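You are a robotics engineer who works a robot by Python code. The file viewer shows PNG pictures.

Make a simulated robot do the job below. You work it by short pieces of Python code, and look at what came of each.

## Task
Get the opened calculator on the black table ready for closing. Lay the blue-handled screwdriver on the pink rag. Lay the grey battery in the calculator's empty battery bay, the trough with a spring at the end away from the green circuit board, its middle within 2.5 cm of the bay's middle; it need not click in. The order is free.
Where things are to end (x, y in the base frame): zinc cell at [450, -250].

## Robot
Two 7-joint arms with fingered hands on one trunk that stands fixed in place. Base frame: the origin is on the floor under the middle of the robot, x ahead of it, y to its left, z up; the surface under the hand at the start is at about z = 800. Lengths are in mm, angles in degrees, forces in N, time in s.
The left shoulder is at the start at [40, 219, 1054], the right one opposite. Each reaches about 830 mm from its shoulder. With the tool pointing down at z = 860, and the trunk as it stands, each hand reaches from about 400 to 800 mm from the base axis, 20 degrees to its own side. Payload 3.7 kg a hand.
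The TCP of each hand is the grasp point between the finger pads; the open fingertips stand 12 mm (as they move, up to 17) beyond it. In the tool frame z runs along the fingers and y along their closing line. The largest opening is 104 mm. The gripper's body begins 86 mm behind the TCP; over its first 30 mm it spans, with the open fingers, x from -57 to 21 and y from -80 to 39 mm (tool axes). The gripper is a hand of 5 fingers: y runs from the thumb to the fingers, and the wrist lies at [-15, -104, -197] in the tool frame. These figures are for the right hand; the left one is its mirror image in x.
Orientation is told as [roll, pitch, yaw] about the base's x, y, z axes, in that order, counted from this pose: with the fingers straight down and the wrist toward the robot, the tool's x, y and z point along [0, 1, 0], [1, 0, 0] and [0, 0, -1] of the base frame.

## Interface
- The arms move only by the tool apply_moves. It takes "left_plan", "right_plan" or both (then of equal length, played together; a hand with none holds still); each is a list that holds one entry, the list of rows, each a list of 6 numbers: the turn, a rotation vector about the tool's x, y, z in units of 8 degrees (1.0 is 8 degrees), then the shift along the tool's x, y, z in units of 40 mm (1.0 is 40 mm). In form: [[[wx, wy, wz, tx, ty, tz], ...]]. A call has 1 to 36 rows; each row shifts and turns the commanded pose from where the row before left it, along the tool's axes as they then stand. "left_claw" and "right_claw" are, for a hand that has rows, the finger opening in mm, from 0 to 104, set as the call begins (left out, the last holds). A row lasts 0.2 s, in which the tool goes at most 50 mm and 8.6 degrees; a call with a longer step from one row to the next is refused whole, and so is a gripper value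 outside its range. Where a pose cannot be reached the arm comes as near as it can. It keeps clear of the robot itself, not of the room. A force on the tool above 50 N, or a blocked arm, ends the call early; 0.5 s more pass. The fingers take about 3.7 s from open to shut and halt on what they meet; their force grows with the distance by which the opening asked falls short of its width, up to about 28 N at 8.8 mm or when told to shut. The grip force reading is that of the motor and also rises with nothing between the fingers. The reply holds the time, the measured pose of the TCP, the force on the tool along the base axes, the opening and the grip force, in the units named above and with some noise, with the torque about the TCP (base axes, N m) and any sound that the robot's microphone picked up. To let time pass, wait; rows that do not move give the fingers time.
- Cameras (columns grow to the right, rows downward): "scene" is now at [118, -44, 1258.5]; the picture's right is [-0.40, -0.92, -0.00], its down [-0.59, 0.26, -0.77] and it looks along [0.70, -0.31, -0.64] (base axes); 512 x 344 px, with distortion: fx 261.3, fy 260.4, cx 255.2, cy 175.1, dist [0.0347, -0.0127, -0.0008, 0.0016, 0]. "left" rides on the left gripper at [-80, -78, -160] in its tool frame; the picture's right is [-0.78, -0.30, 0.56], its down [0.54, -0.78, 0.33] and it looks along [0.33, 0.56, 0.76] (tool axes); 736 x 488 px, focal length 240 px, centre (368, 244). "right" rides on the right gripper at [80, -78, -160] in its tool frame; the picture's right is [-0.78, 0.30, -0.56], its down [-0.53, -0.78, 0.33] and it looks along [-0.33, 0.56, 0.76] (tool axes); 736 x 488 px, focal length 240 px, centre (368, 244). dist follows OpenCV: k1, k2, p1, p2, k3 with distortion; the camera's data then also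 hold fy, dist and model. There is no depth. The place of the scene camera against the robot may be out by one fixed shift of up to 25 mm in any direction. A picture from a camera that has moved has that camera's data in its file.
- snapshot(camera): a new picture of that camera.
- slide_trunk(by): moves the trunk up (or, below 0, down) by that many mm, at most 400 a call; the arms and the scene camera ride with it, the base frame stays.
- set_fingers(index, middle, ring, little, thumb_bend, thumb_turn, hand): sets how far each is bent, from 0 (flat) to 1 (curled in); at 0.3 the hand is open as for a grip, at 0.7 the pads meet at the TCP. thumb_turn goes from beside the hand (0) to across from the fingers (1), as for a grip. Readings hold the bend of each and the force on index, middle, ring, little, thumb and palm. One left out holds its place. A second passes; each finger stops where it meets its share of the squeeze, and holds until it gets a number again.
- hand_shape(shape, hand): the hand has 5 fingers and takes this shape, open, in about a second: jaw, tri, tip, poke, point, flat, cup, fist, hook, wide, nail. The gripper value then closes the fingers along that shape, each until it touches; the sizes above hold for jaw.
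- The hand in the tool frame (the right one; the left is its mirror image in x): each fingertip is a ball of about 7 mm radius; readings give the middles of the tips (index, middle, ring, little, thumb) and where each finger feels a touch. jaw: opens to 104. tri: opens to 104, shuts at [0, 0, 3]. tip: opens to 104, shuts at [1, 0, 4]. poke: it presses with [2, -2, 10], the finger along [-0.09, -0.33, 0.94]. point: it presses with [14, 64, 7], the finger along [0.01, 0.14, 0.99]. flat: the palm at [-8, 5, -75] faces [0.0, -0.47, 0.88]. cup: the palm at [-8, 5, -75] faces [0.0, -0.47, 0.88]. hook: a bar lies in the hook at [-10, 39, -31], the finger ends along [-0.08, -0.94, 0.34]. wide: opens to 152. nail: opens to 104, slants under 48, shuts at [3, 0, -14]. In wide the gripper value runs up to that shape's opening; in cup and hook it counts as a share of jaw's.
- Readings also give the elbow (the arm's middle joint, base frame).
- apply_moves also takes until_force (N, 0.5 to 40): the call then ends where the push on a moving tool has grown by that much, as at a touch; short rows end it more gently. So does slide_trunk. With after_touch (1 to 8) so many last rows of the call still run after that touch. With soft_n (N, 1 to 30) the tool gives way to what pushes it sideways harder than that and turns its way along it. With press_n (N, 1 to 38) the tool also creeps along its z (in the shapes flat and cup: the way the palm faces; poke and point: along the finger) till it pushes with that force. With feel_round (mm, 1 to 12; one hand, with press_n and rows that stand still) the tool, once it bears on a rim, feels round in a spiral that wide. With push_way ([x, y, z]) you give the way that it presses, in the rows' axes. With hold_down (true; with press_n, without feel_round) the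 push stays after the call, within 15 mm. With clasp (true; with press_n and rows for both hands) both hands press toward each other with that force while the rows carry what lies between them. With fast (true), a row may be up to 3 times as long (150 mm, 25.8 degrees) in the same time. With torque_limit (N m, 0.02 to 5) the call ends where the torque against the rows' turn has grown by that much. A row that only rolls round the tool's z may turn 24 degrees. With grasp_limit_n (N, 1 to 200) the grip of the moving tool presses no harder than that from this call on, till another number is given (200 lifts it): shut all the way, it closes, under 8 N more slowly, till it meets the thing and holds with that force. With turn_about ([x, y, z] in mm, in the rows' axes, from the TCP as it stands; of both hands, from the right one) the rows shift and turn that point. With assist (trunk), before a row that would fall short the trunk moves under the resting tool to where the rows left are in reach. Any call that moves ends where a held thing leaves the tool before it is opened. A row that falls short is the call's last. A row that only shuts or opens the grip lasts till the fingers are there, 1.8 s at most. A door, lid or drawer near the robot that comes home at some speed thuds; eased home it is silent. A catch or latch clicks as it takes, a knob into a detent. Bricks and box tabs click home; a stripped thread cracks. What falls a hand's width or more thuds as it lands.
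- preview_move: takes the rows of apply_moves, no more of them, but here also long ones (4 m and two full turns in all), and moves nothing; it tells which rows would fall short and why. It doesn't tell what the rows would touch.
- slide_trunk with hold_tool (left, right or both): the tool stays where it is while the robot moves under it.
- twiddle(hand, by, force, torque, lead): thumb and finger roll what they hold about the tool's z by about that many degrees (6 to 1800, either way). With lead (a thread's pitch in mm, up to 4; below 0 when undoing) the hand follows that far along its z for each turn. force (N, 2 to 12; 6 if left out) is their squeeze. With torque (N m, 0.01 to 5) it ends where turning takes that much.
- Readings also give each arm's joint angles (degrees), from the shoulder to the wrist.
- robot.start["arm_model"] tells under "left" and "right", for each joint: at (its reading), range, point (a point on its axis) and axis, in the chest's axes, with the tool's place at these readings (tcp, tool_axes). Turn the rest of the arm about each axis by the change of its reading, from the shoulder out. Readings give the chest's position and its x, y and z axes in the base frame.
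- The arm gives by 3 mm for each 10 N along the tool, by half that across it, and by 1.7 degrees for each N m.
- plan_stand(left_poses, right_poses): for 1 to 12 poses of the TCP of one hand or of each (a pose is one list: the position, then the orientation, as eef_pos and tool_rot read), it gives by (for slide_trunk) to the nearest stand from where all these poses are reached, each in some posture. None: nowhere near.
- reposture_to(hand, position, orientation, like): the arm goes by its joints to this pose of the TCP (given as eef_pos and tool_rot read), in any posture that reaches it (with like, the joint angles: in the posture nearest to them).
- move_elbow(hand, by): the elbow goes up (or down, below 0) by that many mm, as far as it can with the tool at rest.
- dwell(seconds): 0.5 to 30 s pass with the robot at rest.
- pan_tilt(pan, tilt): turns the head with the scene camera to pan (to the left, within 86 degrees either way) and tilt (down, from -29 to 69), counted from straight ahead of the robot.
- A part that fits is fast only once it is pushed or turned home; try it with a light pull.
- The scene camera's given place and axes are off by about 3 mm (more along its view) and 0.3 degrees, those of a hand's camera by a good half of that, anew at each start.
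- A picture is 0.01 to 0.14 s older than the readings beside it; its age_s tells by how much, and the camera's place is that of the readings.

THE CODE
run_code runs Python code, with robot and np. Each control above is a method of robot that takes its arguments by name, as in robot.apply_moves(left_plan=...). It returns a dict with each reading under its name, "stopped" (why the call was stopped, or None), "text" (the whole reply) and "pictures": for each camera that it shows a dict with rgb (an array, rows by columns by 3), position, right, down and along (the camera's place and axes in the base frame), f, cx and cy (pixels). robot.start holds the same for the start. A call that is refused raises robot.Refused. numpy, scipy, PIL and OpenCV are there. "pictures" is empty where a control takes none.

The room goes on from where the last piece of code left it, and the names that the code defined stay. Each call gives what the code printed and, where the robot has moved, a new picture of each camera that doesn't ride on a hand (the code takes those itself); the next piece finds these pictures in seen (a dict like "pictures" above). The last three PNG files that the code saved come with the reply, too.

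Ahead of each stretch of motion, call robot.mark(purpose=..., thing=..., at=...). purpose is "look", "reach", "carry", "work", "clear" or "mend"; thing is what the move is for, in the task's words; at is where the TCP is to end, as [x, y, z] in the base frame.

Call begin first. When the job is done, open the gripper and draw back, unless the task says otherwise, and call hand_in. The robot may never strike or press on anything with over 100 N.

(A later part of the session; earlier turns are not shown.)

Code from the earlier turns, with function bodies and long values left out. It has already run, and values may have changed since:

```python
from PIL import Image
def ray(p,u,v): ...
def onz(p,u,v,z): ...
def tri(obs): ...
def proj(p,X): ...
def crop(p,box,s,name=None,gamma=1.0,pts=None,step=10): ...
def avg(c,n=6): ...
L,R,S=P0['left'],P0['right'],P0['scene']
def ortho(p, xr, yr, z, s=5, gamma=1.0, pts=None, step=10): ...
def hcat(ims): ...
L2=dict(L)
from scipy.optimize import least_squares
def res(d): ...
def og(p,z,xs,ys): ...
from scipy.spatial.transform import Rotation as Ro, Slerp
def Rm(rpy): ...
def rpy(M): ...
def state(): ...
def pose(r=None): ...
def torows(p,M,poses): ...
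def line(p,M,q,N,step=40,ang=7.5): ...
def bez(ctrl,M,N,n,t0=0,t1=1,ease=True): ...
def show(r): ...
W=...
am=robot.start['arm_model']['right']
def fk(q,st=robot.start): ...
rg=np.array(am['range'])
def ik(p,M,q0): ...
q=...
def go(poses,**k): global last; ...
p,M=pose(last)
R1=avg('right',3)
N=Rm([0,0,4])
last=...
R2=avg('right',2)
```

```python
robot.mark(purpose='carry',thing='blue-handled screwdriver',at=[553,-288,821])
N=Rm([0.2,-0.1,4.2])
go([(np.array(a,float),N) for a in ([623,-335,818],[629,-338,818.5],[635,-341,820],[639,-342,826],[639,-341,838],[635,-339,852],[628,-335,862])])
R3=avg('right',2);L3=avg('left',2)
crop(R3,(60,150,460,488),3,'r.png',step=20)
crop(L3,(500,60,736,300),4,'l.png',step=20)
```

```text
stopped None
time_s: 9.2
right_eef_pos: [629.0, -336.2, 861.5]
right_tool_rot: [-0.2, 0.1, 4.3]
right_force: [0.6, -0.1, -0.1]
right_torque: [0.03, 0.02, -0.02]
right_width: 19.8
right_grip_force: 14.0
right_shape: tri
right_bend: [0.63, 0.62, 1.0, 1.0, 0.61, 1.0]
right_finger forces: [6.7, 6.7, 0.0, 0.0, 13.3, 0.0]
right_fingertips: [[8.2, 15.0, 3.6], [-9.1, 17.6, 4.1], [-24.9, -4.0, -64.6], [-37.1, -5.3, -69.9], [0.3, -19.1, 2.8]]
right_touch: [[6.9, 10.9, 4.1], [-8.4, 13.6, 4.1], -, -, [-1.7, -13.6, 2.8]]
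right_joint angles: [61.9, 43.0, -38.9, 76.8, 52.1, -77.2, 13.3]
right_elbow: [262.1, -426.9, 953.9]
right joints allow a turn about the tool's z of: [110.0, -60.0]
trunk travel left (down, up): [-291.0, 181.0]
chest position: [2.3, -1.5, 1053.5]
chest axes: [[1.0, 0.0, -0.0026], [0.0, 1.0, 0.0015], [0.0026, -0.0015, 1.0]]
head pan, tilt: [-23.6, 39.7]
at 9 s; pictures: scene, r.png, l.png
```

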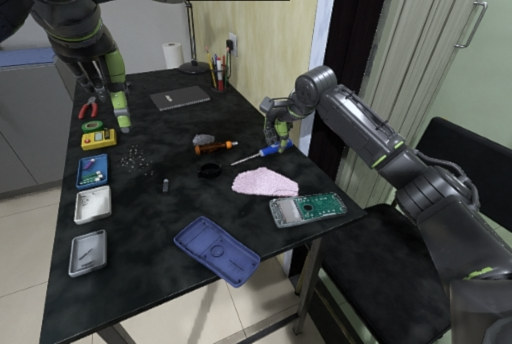

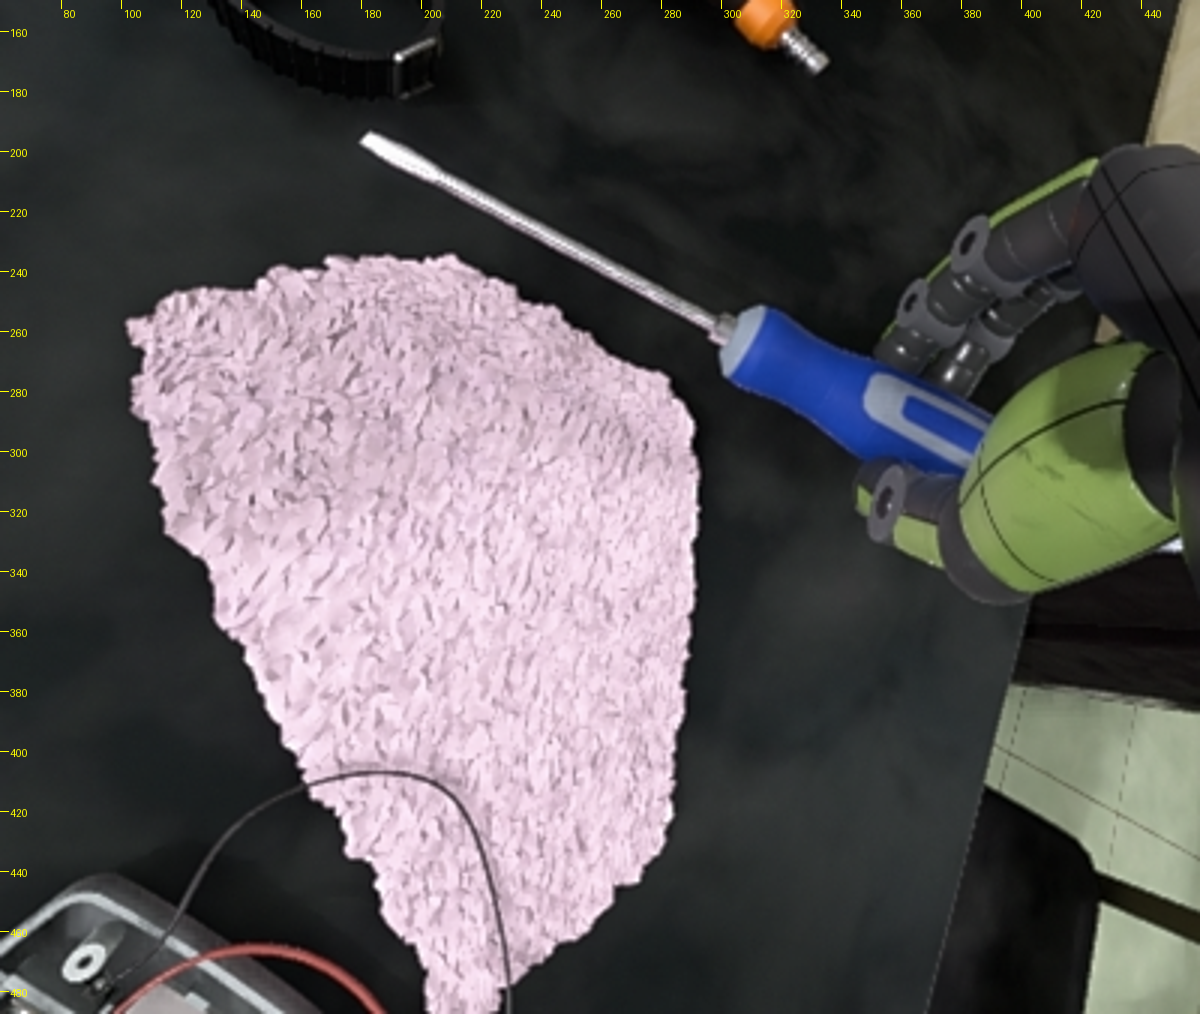

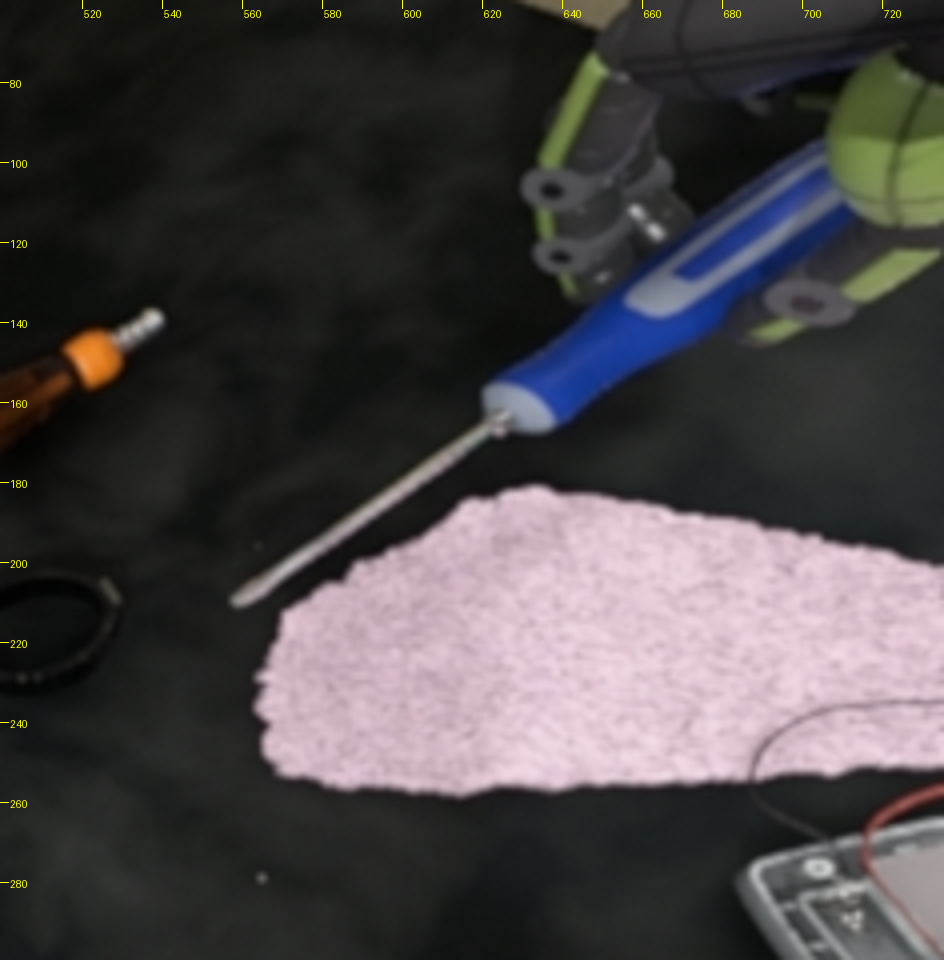

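```python
def corrL(p):
    p=dict(p);p['position']=p['position']+np.array([-2.8,1.8,0]);return p
print('tip',tri([(R3,181.5,195),(corrL(L3),557.5,210)]),'collar',tri([(R3,301,260),(corrL(L3),625,164.5)]))
p,M=pose(last)
N=Rm([2,0,-12])
robot.mark(purpose='carry',thing='blue-handled screwdriver',at=[554,-284,821])
go(bez([p,[580,-303,868],[554,-284,865],[554,-284,829]],M,N,7,t1=.8))
go([(np.array([554,-284,z],float),N) for z in (826,823,821,819,817,816)],until_force=2)
R4=avg('right',2);L4=avg('left',2)
crop(R4,(100,100,520,460),3,'r.png',step=20)
crop(L4,(500,100,736,330),4,'l.png',step=20)
```

```text
tip (array([ 614.7, -196.7,  847.6]), [0.4, 0.4]) collar (array([ 621.4, -281.6,  853.7]), [0.2, 0.2])
stopped None
time_s: 11.0
right_eef_pos: [554.6, -282.4, 829.9]
right_tool_rot: [2.0, 0.1, -11.8]
right_force: [-0.5, -0.4, -0.1]
right_torque: [0.0, 0.0, 0.0]
right_width: 19.8
right_grip_force: 14.1
right_shape: tri
right_bend: [0.63, 0.62, 1.0, 1.0, 0.61, 1.0]
right_finger forces: [6.7, 6.8, 0.0, 0.0, 13.3, 0.1]
right_fingertips: [[8.2, 15.0, 3.6], [-9.1, 17.6, 4.1], [-24.9, -4.0, -64.6], [-37.1, -5.3, -69.9], [0.3, -19.1, 2.8]]
right_touch: [[7.5, 10.8, 4.3], [-8.6, 13.2, 4.2], -, -, [-1.4, -14.4, 2.6]]
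right_joint angles: [51.6, 47.5, -41.0, 103.0, 40.9, -86.5, 48.0]
right_elbow: [226.6, -446.5, 924.3]
right joints allow a turn about the tool's z of: [140.0, -140.0]
trunk travel left (down, up): [-291.0, 181.0]
chest position: [1.7, -0.8, 1051.5]
chest axes: [[1.0, 0.0, -0.0023], [0.0, 1.0, 0.0014], [0.0023, -0.0014, 1.0]]
head pan, tilt: [-23.6, 39.7]
stopped stopped in row 6 (right hand): the force on the tool changed by as much as was asked; the commanded pose now lies on the row's line, as far along as the tool got
time_s: 12.8
right_eef_pos: [553.9, -283.7, 819.3]
right_tool_rot: [2.1, 0.3, -12.3]
right_force: [-0.4, 0.3, 1.7]
right_torque: [0.01, -0.05, -0.01]
right_width: 20.0
right_grip_force: 14.2
right_shape: tri
right_bend: [0.63, 0.63, 1.0, 1.0, 0.61, 1.0]
right_finger forces: [6.9, 6.5, 0.0, 0.0, 13.4, 0.0]
right_fingertips: [[8.2, 15.0, 3.6], [-8.7, 17.5, 3.5], [-24.9, -4.0, -64.6], [-37.1, -5.3, -69.9], [1.7, -19.9, 3.0]]
right_touch: [[7.9, 10.9, 3.9], [-8.3, 11.9, 3.3], -, -, [-0.5, -14.9, 3.2]]
right_joint angles: [50.1, 47.6, -41.2, 102.7, 39.9, -85.3, 48.6]
right_elbow: [223.2, -442.2, 920.0]
right joints allow a turn about the tool's z of: [150.0, -140.0]
trunk travel left (down, up): [-290.0, 181.0]
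chest position: [1.4, -0.7, 1051.5]
chest axes: [[1.0, -0.0001, -0.002], [0.0001, 1.0, 0.0013], [0.002, -0.0013, 1.0]]
head pan, tilt: [-23.6, 39.7]
stopped in row 6 (right hand): the force on the tool changed by as much as was asked; the commanded pose now lies on the row's line, as far along as the tool got
at 13 s; pictures: scene, r.png, l.png
```

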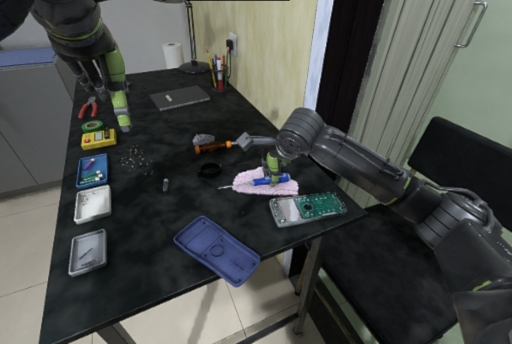

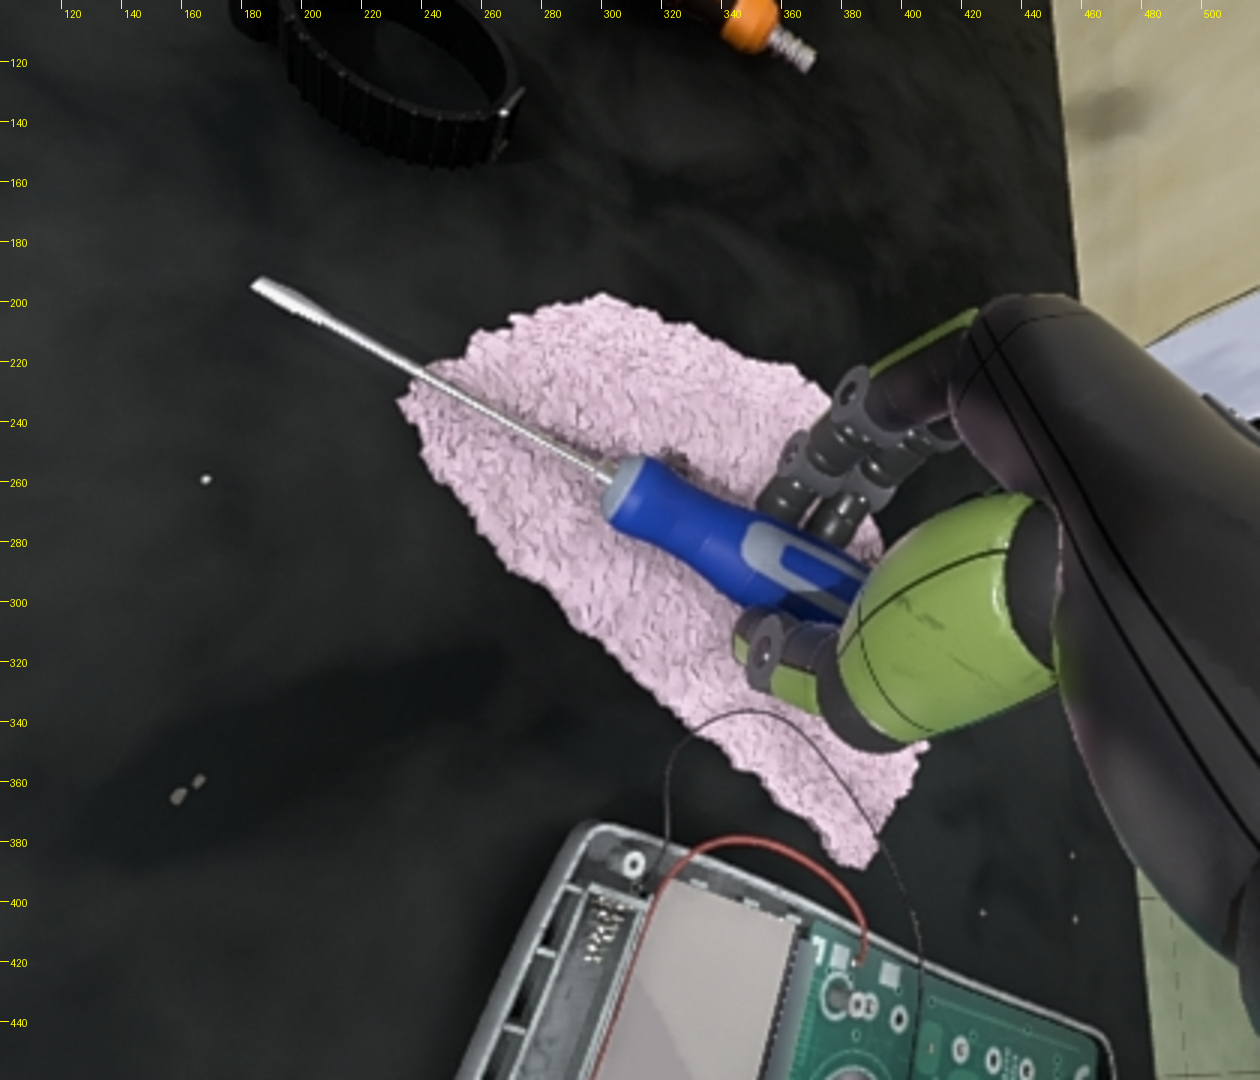

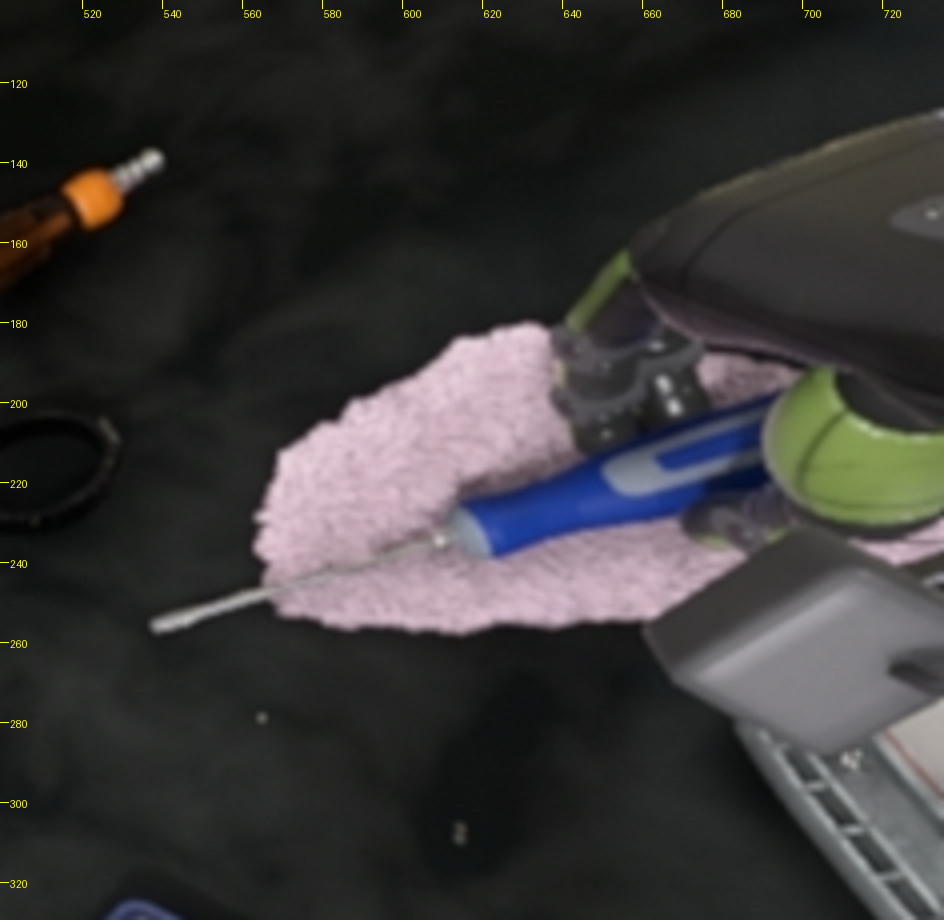

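```python
robot.mark(purpose='clear',thing='blue-handled screwdriver',at=[558,-275,868])
last=robot.apply_moves(right_plan=[[[0]*6]],right_claw=36);print(last['stopped'],last['right_width'],last['right_finger forces'])
go([(np.array([554,-284,830.]),N),(np.array([554,-284,850.]),N),(np.array([558,-275,868.]),Rm([1,0,-7]))])
R5=avg('right',3);L5=avg('left',2)
crop(R5,(100,150,500,488),3,'r.png',step=20)
hcat([ortho(p,(400,500),(-290,-215),816,s=8) for p in (R,R4,R5)]).save('c.png')
```

```text
None 36.8 [0.0, 0.0, 0.0, 0.0, 0.0, 0.1]
stopped None
time_s: 15.3
right_eef_pos: [559.2, -276.2, 866.0]
right_tool_rot: [1.2, -0.3, -7.2]
right_force: [-0.1, 0.2, 0.3]
right_torque: [0.0, 0.01, -0.01]
right_width: 36.8
right_grip_force: 0.0
right_shape: tri
right_bend: [0.57, 0.56, 0.95, 0.96, 0.56, 1.0]
right_finger forces: [0.0, 0.0, 0.1, 0.0, 0.1, 0.0]
right_fingertips: [[8.7, 25.2, 3.7], [-8.1, 25.6, 4.2], [-24.8, -7.0, -54.4], [-36.3, -8.1, -61.9], [0.1, -25.5, 3.1]]
right_joint angles: [56.3, 46.3, -40.1, 102.1, 44.5, -89.2, 42.3]
right_elbow: [240.3, -439.9, 938.0]
right joints allow a turn about the tool's z of: [140.0, -130.0]
trunk travel left (down, up): [-290.0, 181.0]
chest position: [1.7, -0.7, 1051.5]
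chest axes: [[1.0, 0.0, -0.0023], [0.0, 1.0, 0.0013], [0.0023, -0.0013, 1.0]]
head pan, tilt: [-23.6, 39.7]
at 15 s; pictures: scene, r.png, c.png
```

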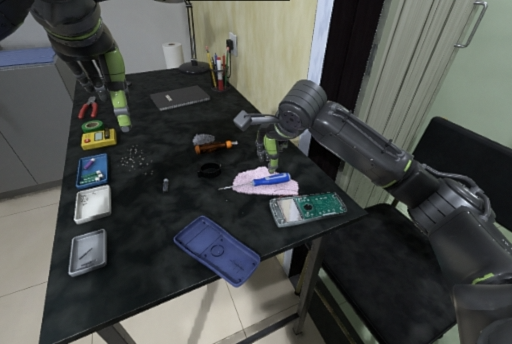

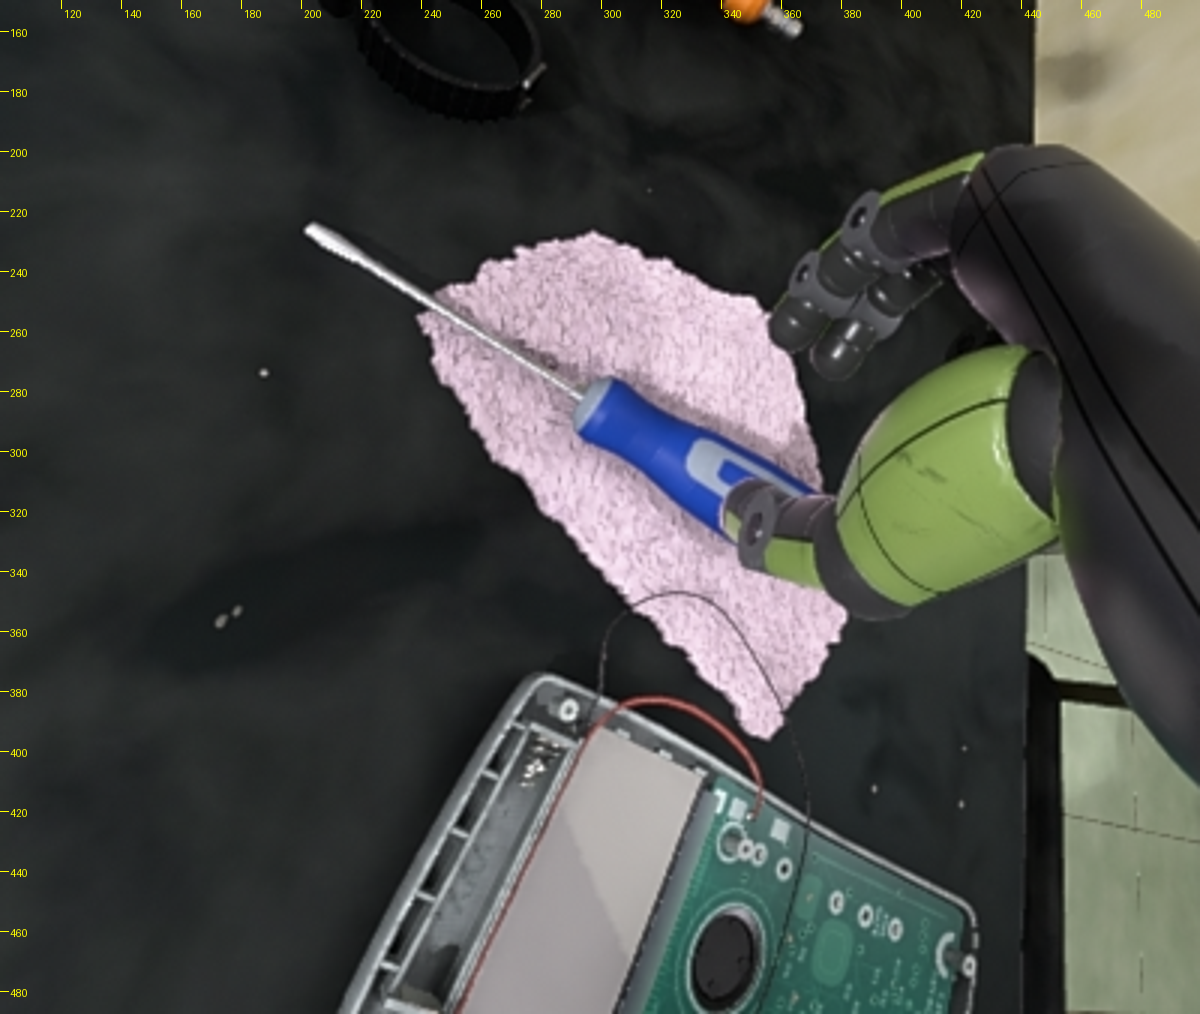

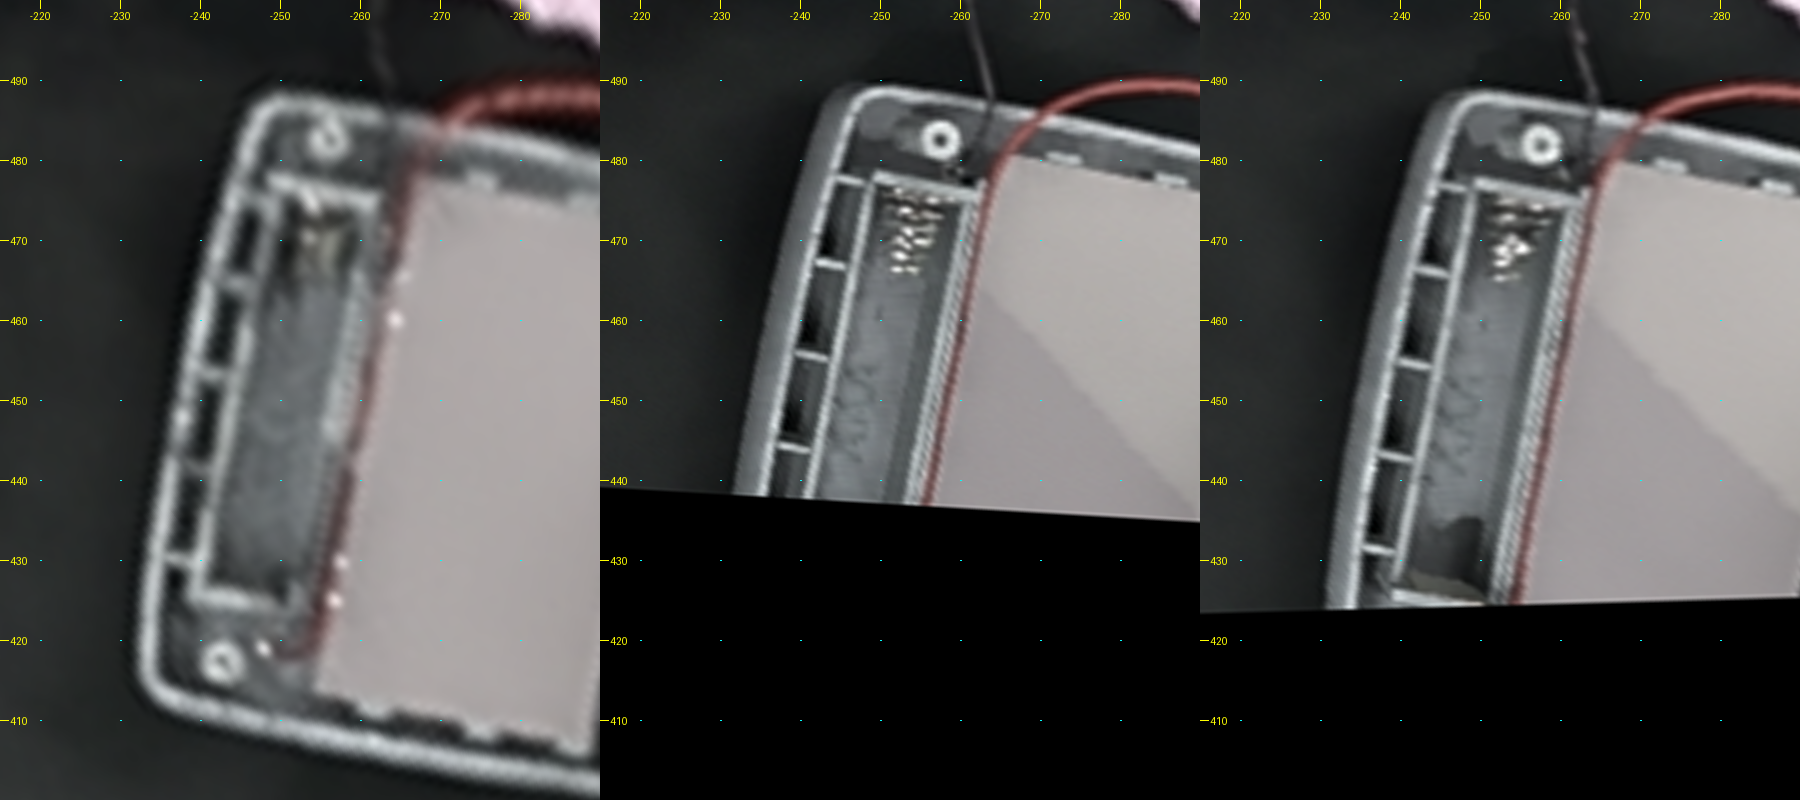

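```python
robot.mark(purpose='reach',thing='grey battery',at=[649,-28,803])
NB=Rm([-5,0,77])
p,M=pose(last)
path=bez([p,[590,-190,885],[640,-50,875],[649,-28,835]],M,NB,14,t1=.95)
pv=robot.preview_move(right_plan=[torows(p,M,path)]);print(pv['text'])
if 'every row is in reach' in pv['text']:
    last=robot.hand_shape(shape='nail',hand='right');print(last['right_width'],last['right_fingertips'])
    go(path,right_claw=22)
    R6=avg('right',3);L6=avg('left',2)
    crop(R6,(260,180,460,380),6,'r.png',gamma=.8)
    Image.fromarray(L6['rgb']).save('l.png')
    hcat([ortho(p,(610,690),(-65,5),806,s=8,gamma=.7) for p in (L2,R5,R6)]).save('b.png')
```

```text
every row is in reach
right fingertips at the last pose, as now bent (base frame): [[646.0, -2.0, 830.0], [661.0, -5.0, 831.0], [666.0, -39.0, 892.0], [676.0, -42.0, 900.0], [642.0, -53.0, 832.0]]
96.1 [[-0.5, 55.3, 3.2], [-8.8, -3.7, -44.8], [-24.8, -7.0, -54.4], [-36.3, -8.1, -61.9], [-0.1, -58.6, 1.9]]
stopped None
time_s: 20.2
right_eef_pos: [648.0, -25.9, 834.6]
right_tool_rot: [-4.7, 0.3, 77.2]
right_force: [-0.1, 0.0, -0.2]
right_torque: [0.0, -0.02, 0.01]
right_width: 21.6
right_grip_force: 0.1
right_shape: nail
right_bend: [0.71, 0.93, 0.95, 0.96, 0.5, 1.0]
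right_finger forces: [0.0, 0.0, 0.0, 0.1, 0.0, 0.0]
right_fingertips: [[3.3, 18.9, -12.9], [-9.8, -4.8, -46.5], [-24.8, -7.0, -54.4], [-36.8, -8.2, -61.2], [2.5, -19.1, -15.0]]
right_joint angles: [75.4, 5.0, -47.5, 39.5, 75.1, -76.4, -55.0]
right_elbow: [349.4, -232.6, 984.4]
right joints allow a turn about the tool's z of: [140.0, -10.0]
trunk travel left (down, up): [-290.0, 181.0]
chest position: [2.2, -0.5, 1052.3]
chest axes: [[1.0, 0.0, -0.003], [0.0, 1.0, 0.0001], [0.003, -0.0001, 1.0]]
head pan, tilt: [-23.6, 39.7]
at 20 s; pictures: scene, r.png, l.png, b.png
```

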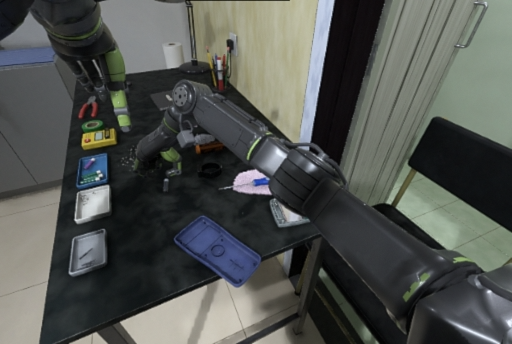

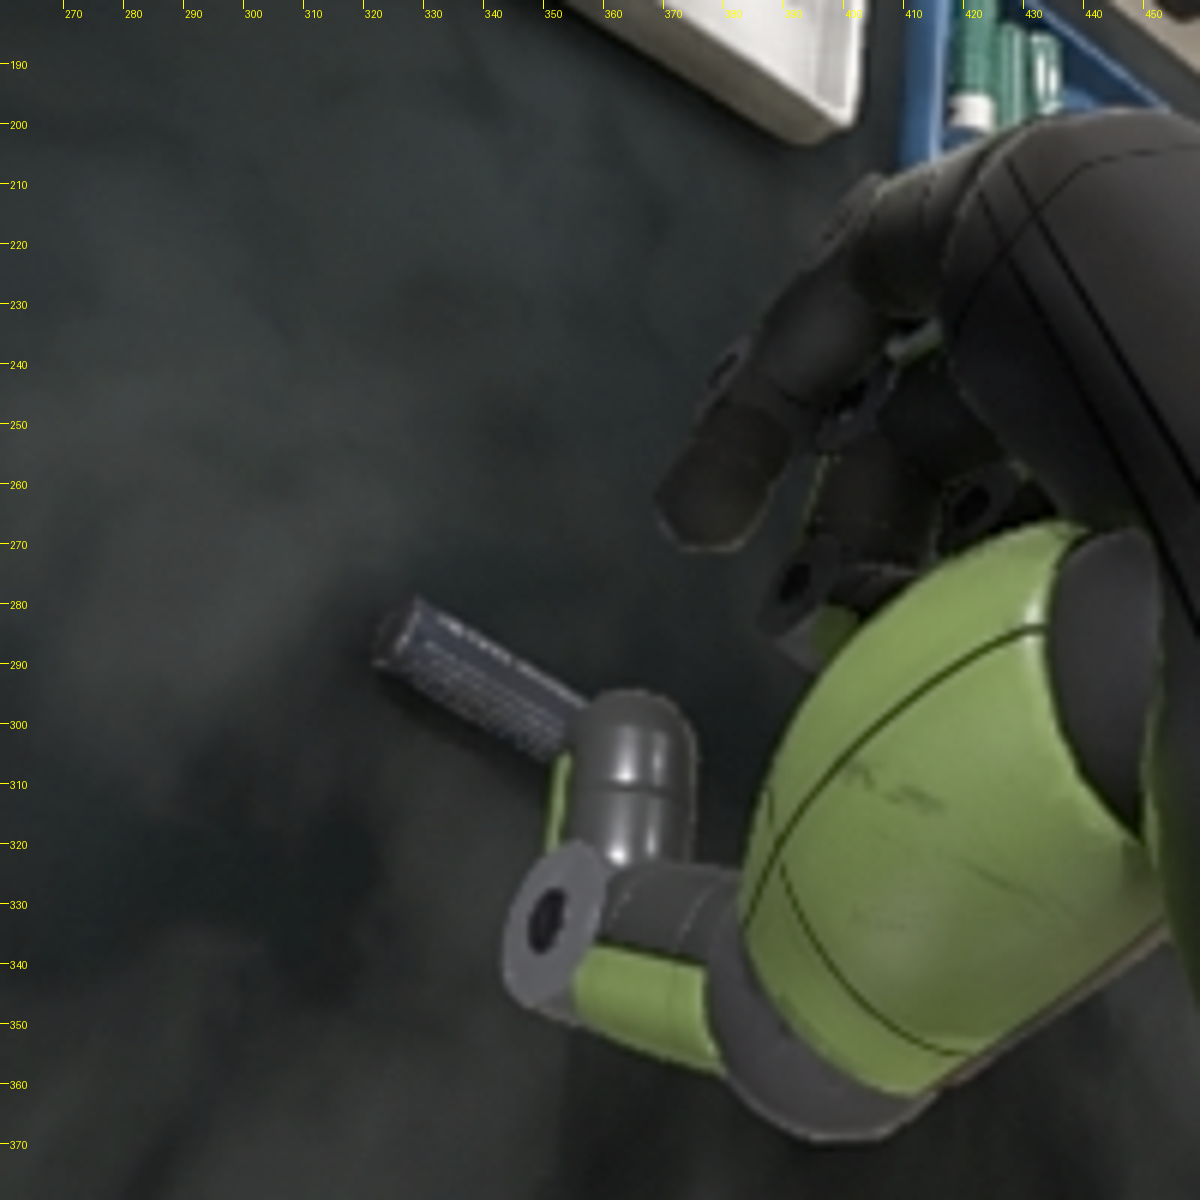

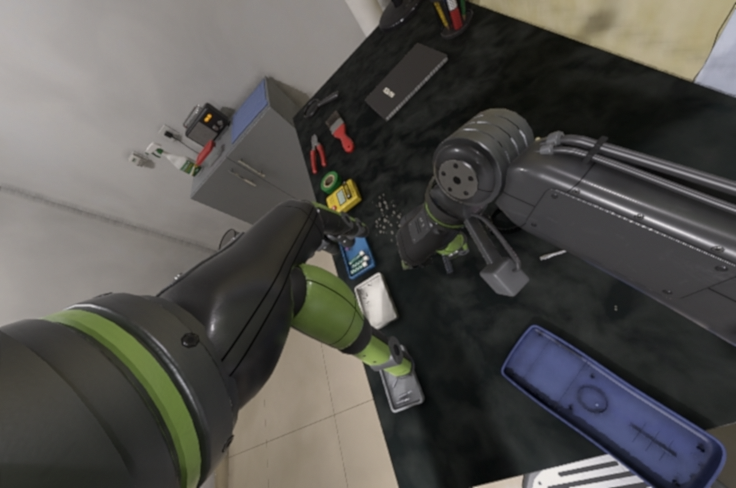

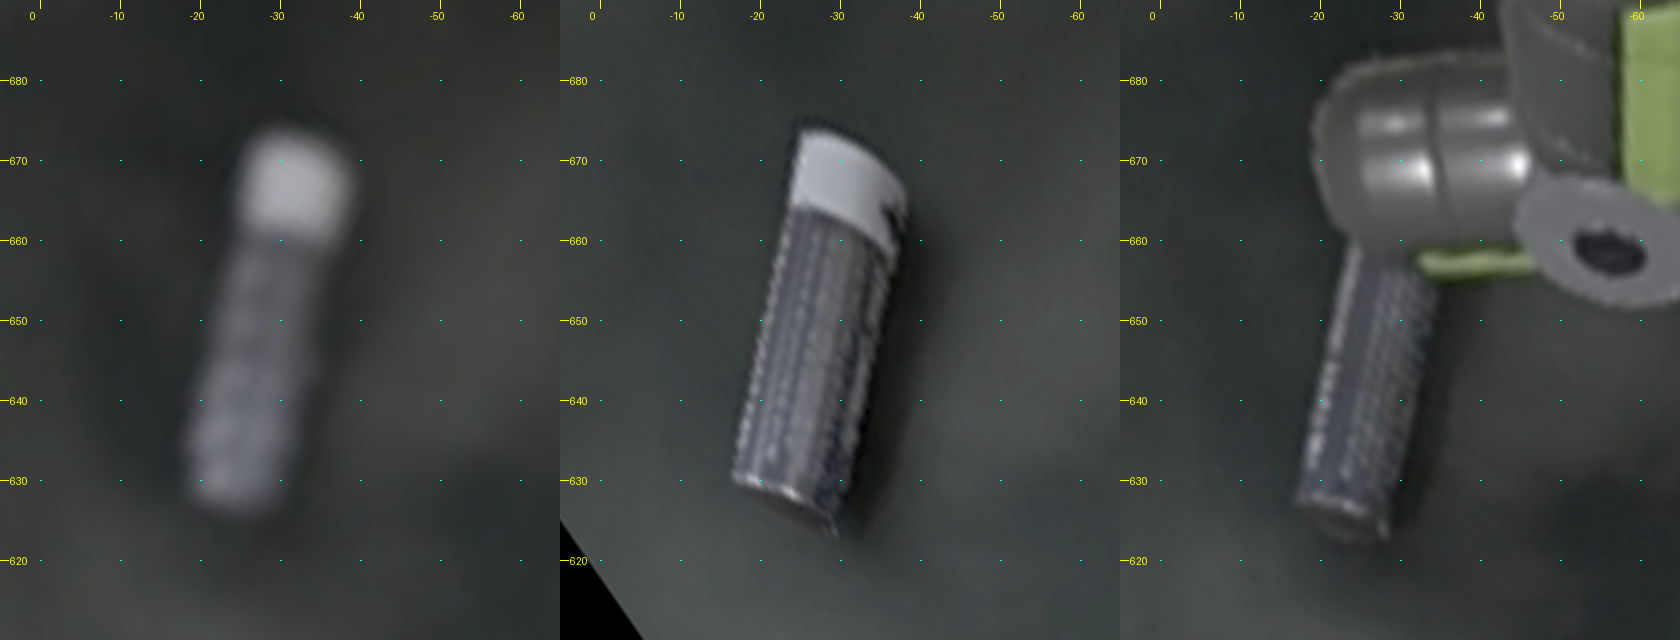

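```python
NB=Rm([-5,0,77.4])
tipoff=np.array([3,0,-14.])
def at(pt,N,off=tipoff): return (np.array(pt,float)-N@off,N)
robot.mark(purpose='reach',thing='grey battery',at=[650.5,-28.5,795])
go([at([646.5,-27.5,z],NB) for z in (836,824,817,813.5)])
p,M=pose(last);print([(p+M@np.array(last['right_fingertips'][i])).round(1) for i in (0,4)])
R7=avg('right',3)
crop(R7,(300,220,430,350),8,'r.png',gamma=.8,pts=[p+M@np.array(last['right_fingertips'][i]) for i in (0,4)]+[[646.5,-27.5,806]])
ortho(R7,(610,690),(-65,5),806,s=8,gamma=.7).save('b.png')
```

```text
stopped None
time_s: 21.3
right_eef_pos: [650.5, -30.5, 799.3]
right_tool_rot: [-5.2, -0.2, 77.3]
right_force: [0.4, 0.6, 0.0]
right_torque: [0.0, 0.05, 0.02]
right_width: 21.6
right_grip_force: 0.0
right_shape: nail
right_bend: [0.71, 0.93, 0.95, 0.96, 0.5, 1.0]
right_finger forces: [0.0, 0.0, 0.0, 0.1, 0.0, 0.0]
right_fingertips: [[3.3, 18.9, -12.9], [-9.8, -4.8, -46.5], [-24.8, -7.0, -54.4], [-36.8, -8.2, -61.2], [2.5, -19.1, -15.0]]
right_joint angles: [72.6, 4.6, -47.1, 37.1, 74.5, -73.0, -58.8]
right_elbow: [343.3, -227.7, 970.5]
right joints allow a turn about the tool's z of: [140.0, -10.0]
trunk travel left (down, up): [-290.0, 181.0]
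chest position: [2.3, -0.4, 1052.3]
chest axes: [[1.0, 0.0, -0.003], [0.0, 1.0, 0.0001], [0.003, -0.0001, 1.0]]
head pan, tilt: [-23.6, 39.7]
[array([650.3, -11.1, 811.9]), array([642.5, -48.3, 813.9])]
at 21 s; pictures: scene, r.png, b.png
```

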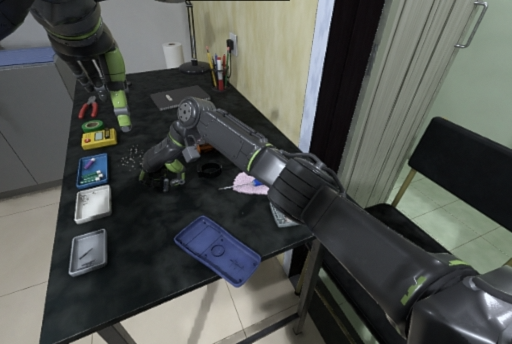

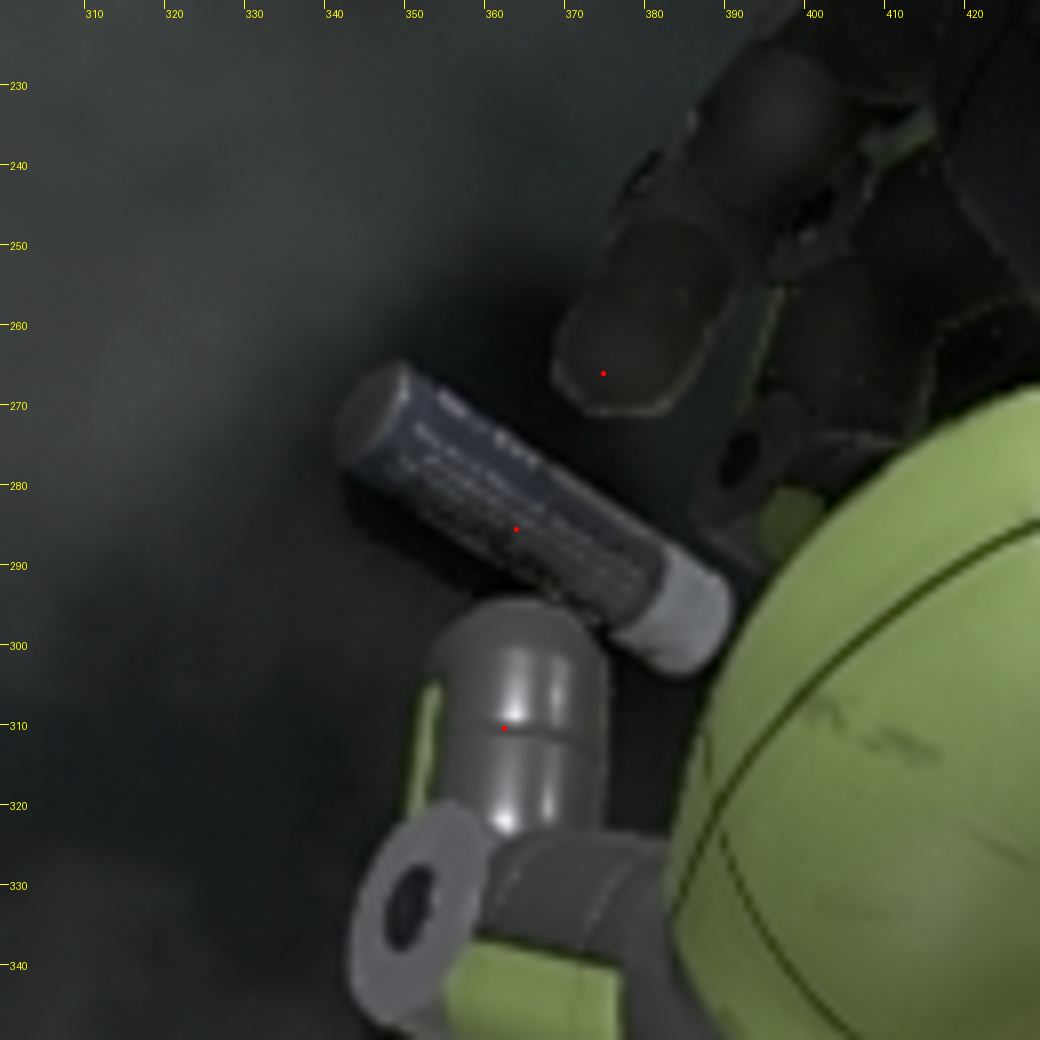

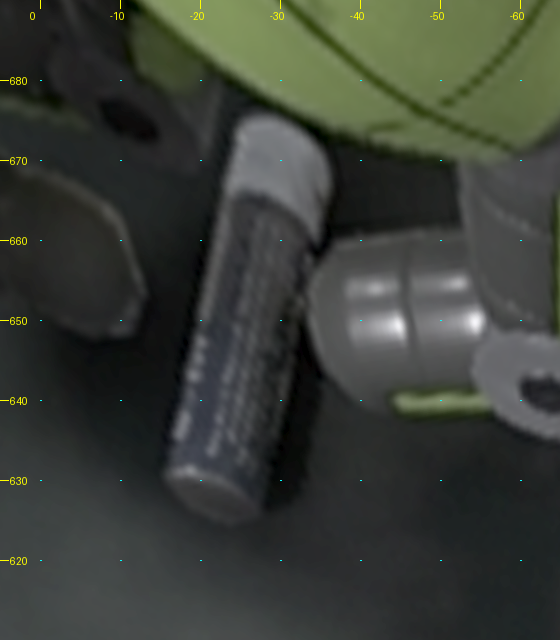

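```python
last=robot.apply_moves(right_plan=[[[0,0,0,-.7/40,1.2/40,2/40]]+[[0]*6]*3],press_n=3);show(last)
if last['right_force'][2]>1.5:
    last=robot.apply_moves(right_plan=[[[0]*6]*6],right_claw=0,grasp_limit_n=5,press_n=3);show(last)
R8=avg('right',2)
crop(R8,(300,220,430,350),8,'r.png',gamma=.8)
```

```text
stopped None
time_s: 22.4
right_eef_pos: [653.8, -30.2, 794.5]
right_tool_rot: [-5.3, -0.3, 77.3]
right_force: [0.1, 0.5, 2.5]
right_mean force: [-0.09, 0.11, 1.18]
right_torque: [0.03, -0.01, 0.02]
right_width: 22.0
right_grip_force: 0.1
right_shape: nail
right_bend: [0.72, 0.93, 0.95, 0.96, 0.5, 1.0]
right_finger forces: [2.7, 0.1, 0.0, 0.0, 0.1, 0.1]
right_fingertips: [[3.1, 17.8, -13.3], [-9.8, -4.8, -46.5], [-24.8, -7.0, -54.4], [-36.8, -8.2, -61.2], [2.5, -19.1, -15.0]]
right_touch: [[6.1, 13.6, -7.0], -, -, -, -]
right_joint angles: [72.6, 3.9, -47.0, 35.4, 74.6, -72.3, -60.1]
right_elbow: [346.2, -226.8, 971.8]
right joints allow a turn about the tool's z of: [140.0, 0.0]
trunk travel left (down, up): [-290.0, 181.0]
chest position: [1.9, -0.4, 1052.3]
chest axes: [[1.0, 0.0, -0.0026], [0.0, 1.0, 0.0001], [0.0026, -0.0001, 1.0]]
head pan, tilt: [-23.6, 39.7]
stopped None
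time_s: 24.6
right_eef_pos: [653.5, -30.2, 794.3]
right_tool_rot: [-5.2, -0.3, 77.3]
right_force: [1.3, 0.1, 3.1]
right_mean force: [0.56, 0.34, 2.8]
right_torque: [0.06, 0.01, 0.0]
right_width: 5.8
right_grip_force: 5.0
right_shape: nail
right_bend: [0.75, 0.99, 1.0, 1.0, 0.5, 1.0]
right_finger forces: [7.2, 0.0, 0.0, 0.0, 4.0, 0.0]
right_fingertips: [[4.3, 7.5, -13.1], [-8.6, -3.7, -56.5], [-25.2, -5.9, -63.0], [-36.0, -7.4, -67.3], [2.1, -13.7, -16.3]]
right_touch: [[4.0, 7.3, -10.6], -, -, -, [3.3, -7.3, -13.6]]
right_joint angles: [72.5, 3.9, -47.0, 35.5, 74.5, -72.3, -60.0]
right_elbow: [348.1, -226.4, 970.7]
right joints allow a turn about the tool's z of: [140.0, 0.0]
trunk travel left (down, up): [-290.0, 181.0]
chest position: [1.9, -0.4, 1052.3]
chest axes: [[1.0, 0.0, -0.0026], [0.0, 1.0, 0.0001], [0.0026, -0.0001, 1.0]]
head pan, tilt: [-23.6, 39.7]
at 25 s; pictures: scene, r.png
```

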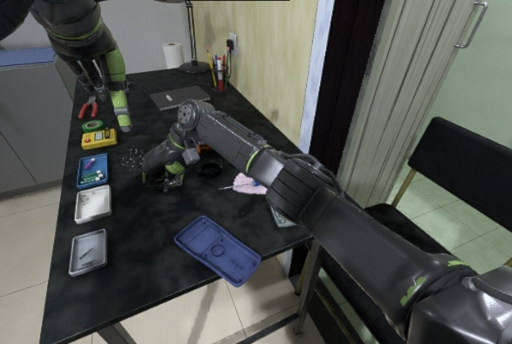

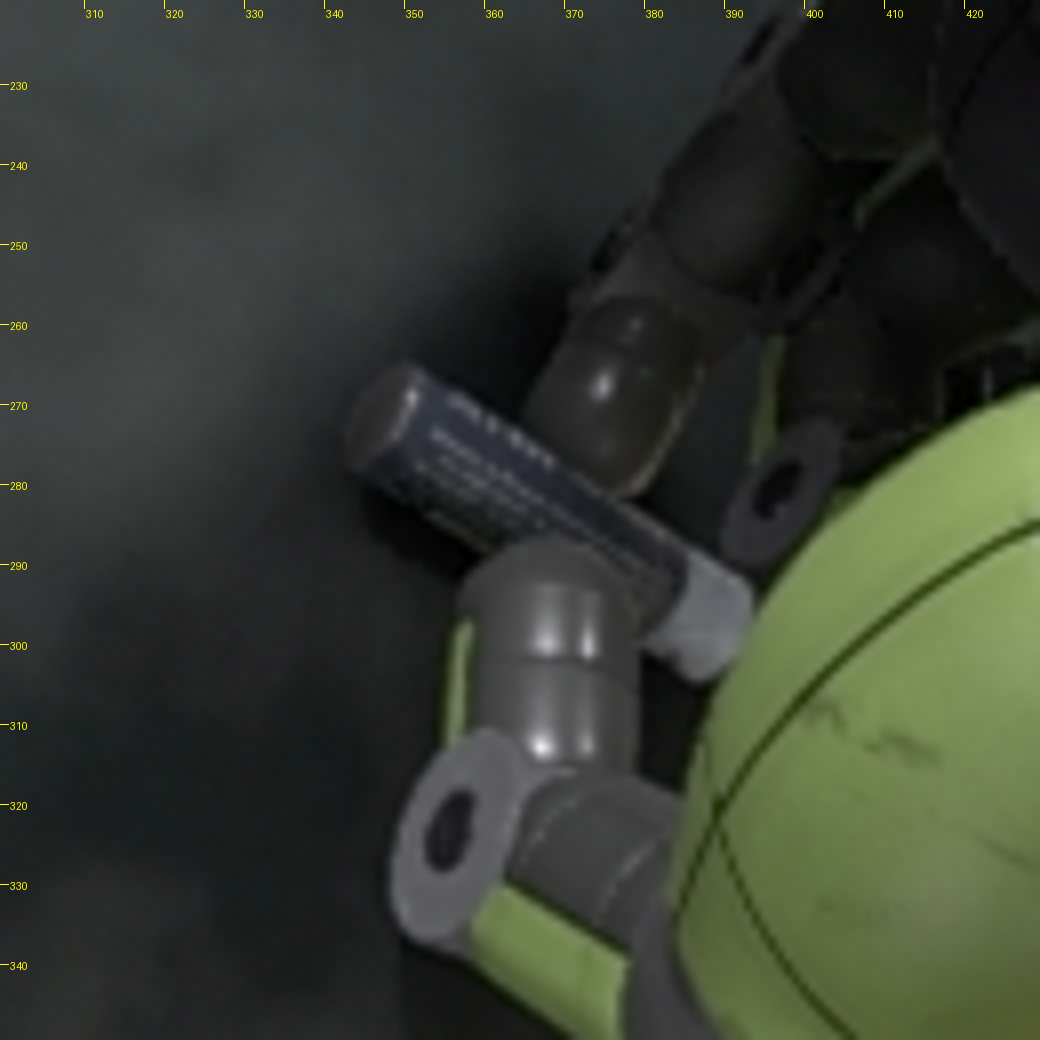

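```python
G8=pose(last)
robot.mark(purpose='carry',thing='grey battery',at=[453,-250,810])
p,M=pose(last)
go([(p+[0,0,z],M) for z in (6,14,22,30,40,52)])
R9=avg('right',3);L9=avg('left',3);G9=pose(last)
crop(R9,(300,220,430,350),8,'r.png',gamma=.8)
crop(L9,(400,210,520,320),8,'l.png',gamma=.8)
```

```text
stopped None
time_s: 26.3
right_eef_pos: [651.3, -28.2, 844.5]
right_tool_rot: [-5.2, -0.2, 77.3]
right_force: [-0.4, -0.1, -0.8]
right_torque: [-0.03, 0.05, -0.01]
right_width: 5.4
right_grip_force: 5.2
right_shape: nail
right_bend: [0.75, 0.99, 1.0, 1.0, 0.5, 1.0]
right_finger forces: [4.2, 0.0, 0.0, 0.1, 4.0, 0.1]
right_fingertips: [[4.3, 7.5, -13.1], [-8.7, -2.9, -57.2], [-25.0, -6.0, -63.9], [-36.8, -5.9, -68.9], [2.6, -12.4, -14.2]]
right_touch: [[2.3, 3.5, -12.0], -, -, -, [2.7, -7.2, -12.8]]
right_joint angles: [76.4, 4.4, -46.0, 38.1, 74.3, -76.9, -56.0]
right_elbow: [352.5, -228.6, 991.3]
right joints allow a turn about the tool's z of: [130.0, -10.0]
trunk travel left (down, up): [-290.0, 182.0]
chest position: [2.2, -0.4, 1052.3]
chest axes: [[1.0, 0.0, -0.003], [0.0, 1.0, 0.0001], [0.003, -0.0001, 1.0]]
head pan, tilt: [-23.6, 39.7]
at 26 s; pictures: scene, r.png, l.png
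```

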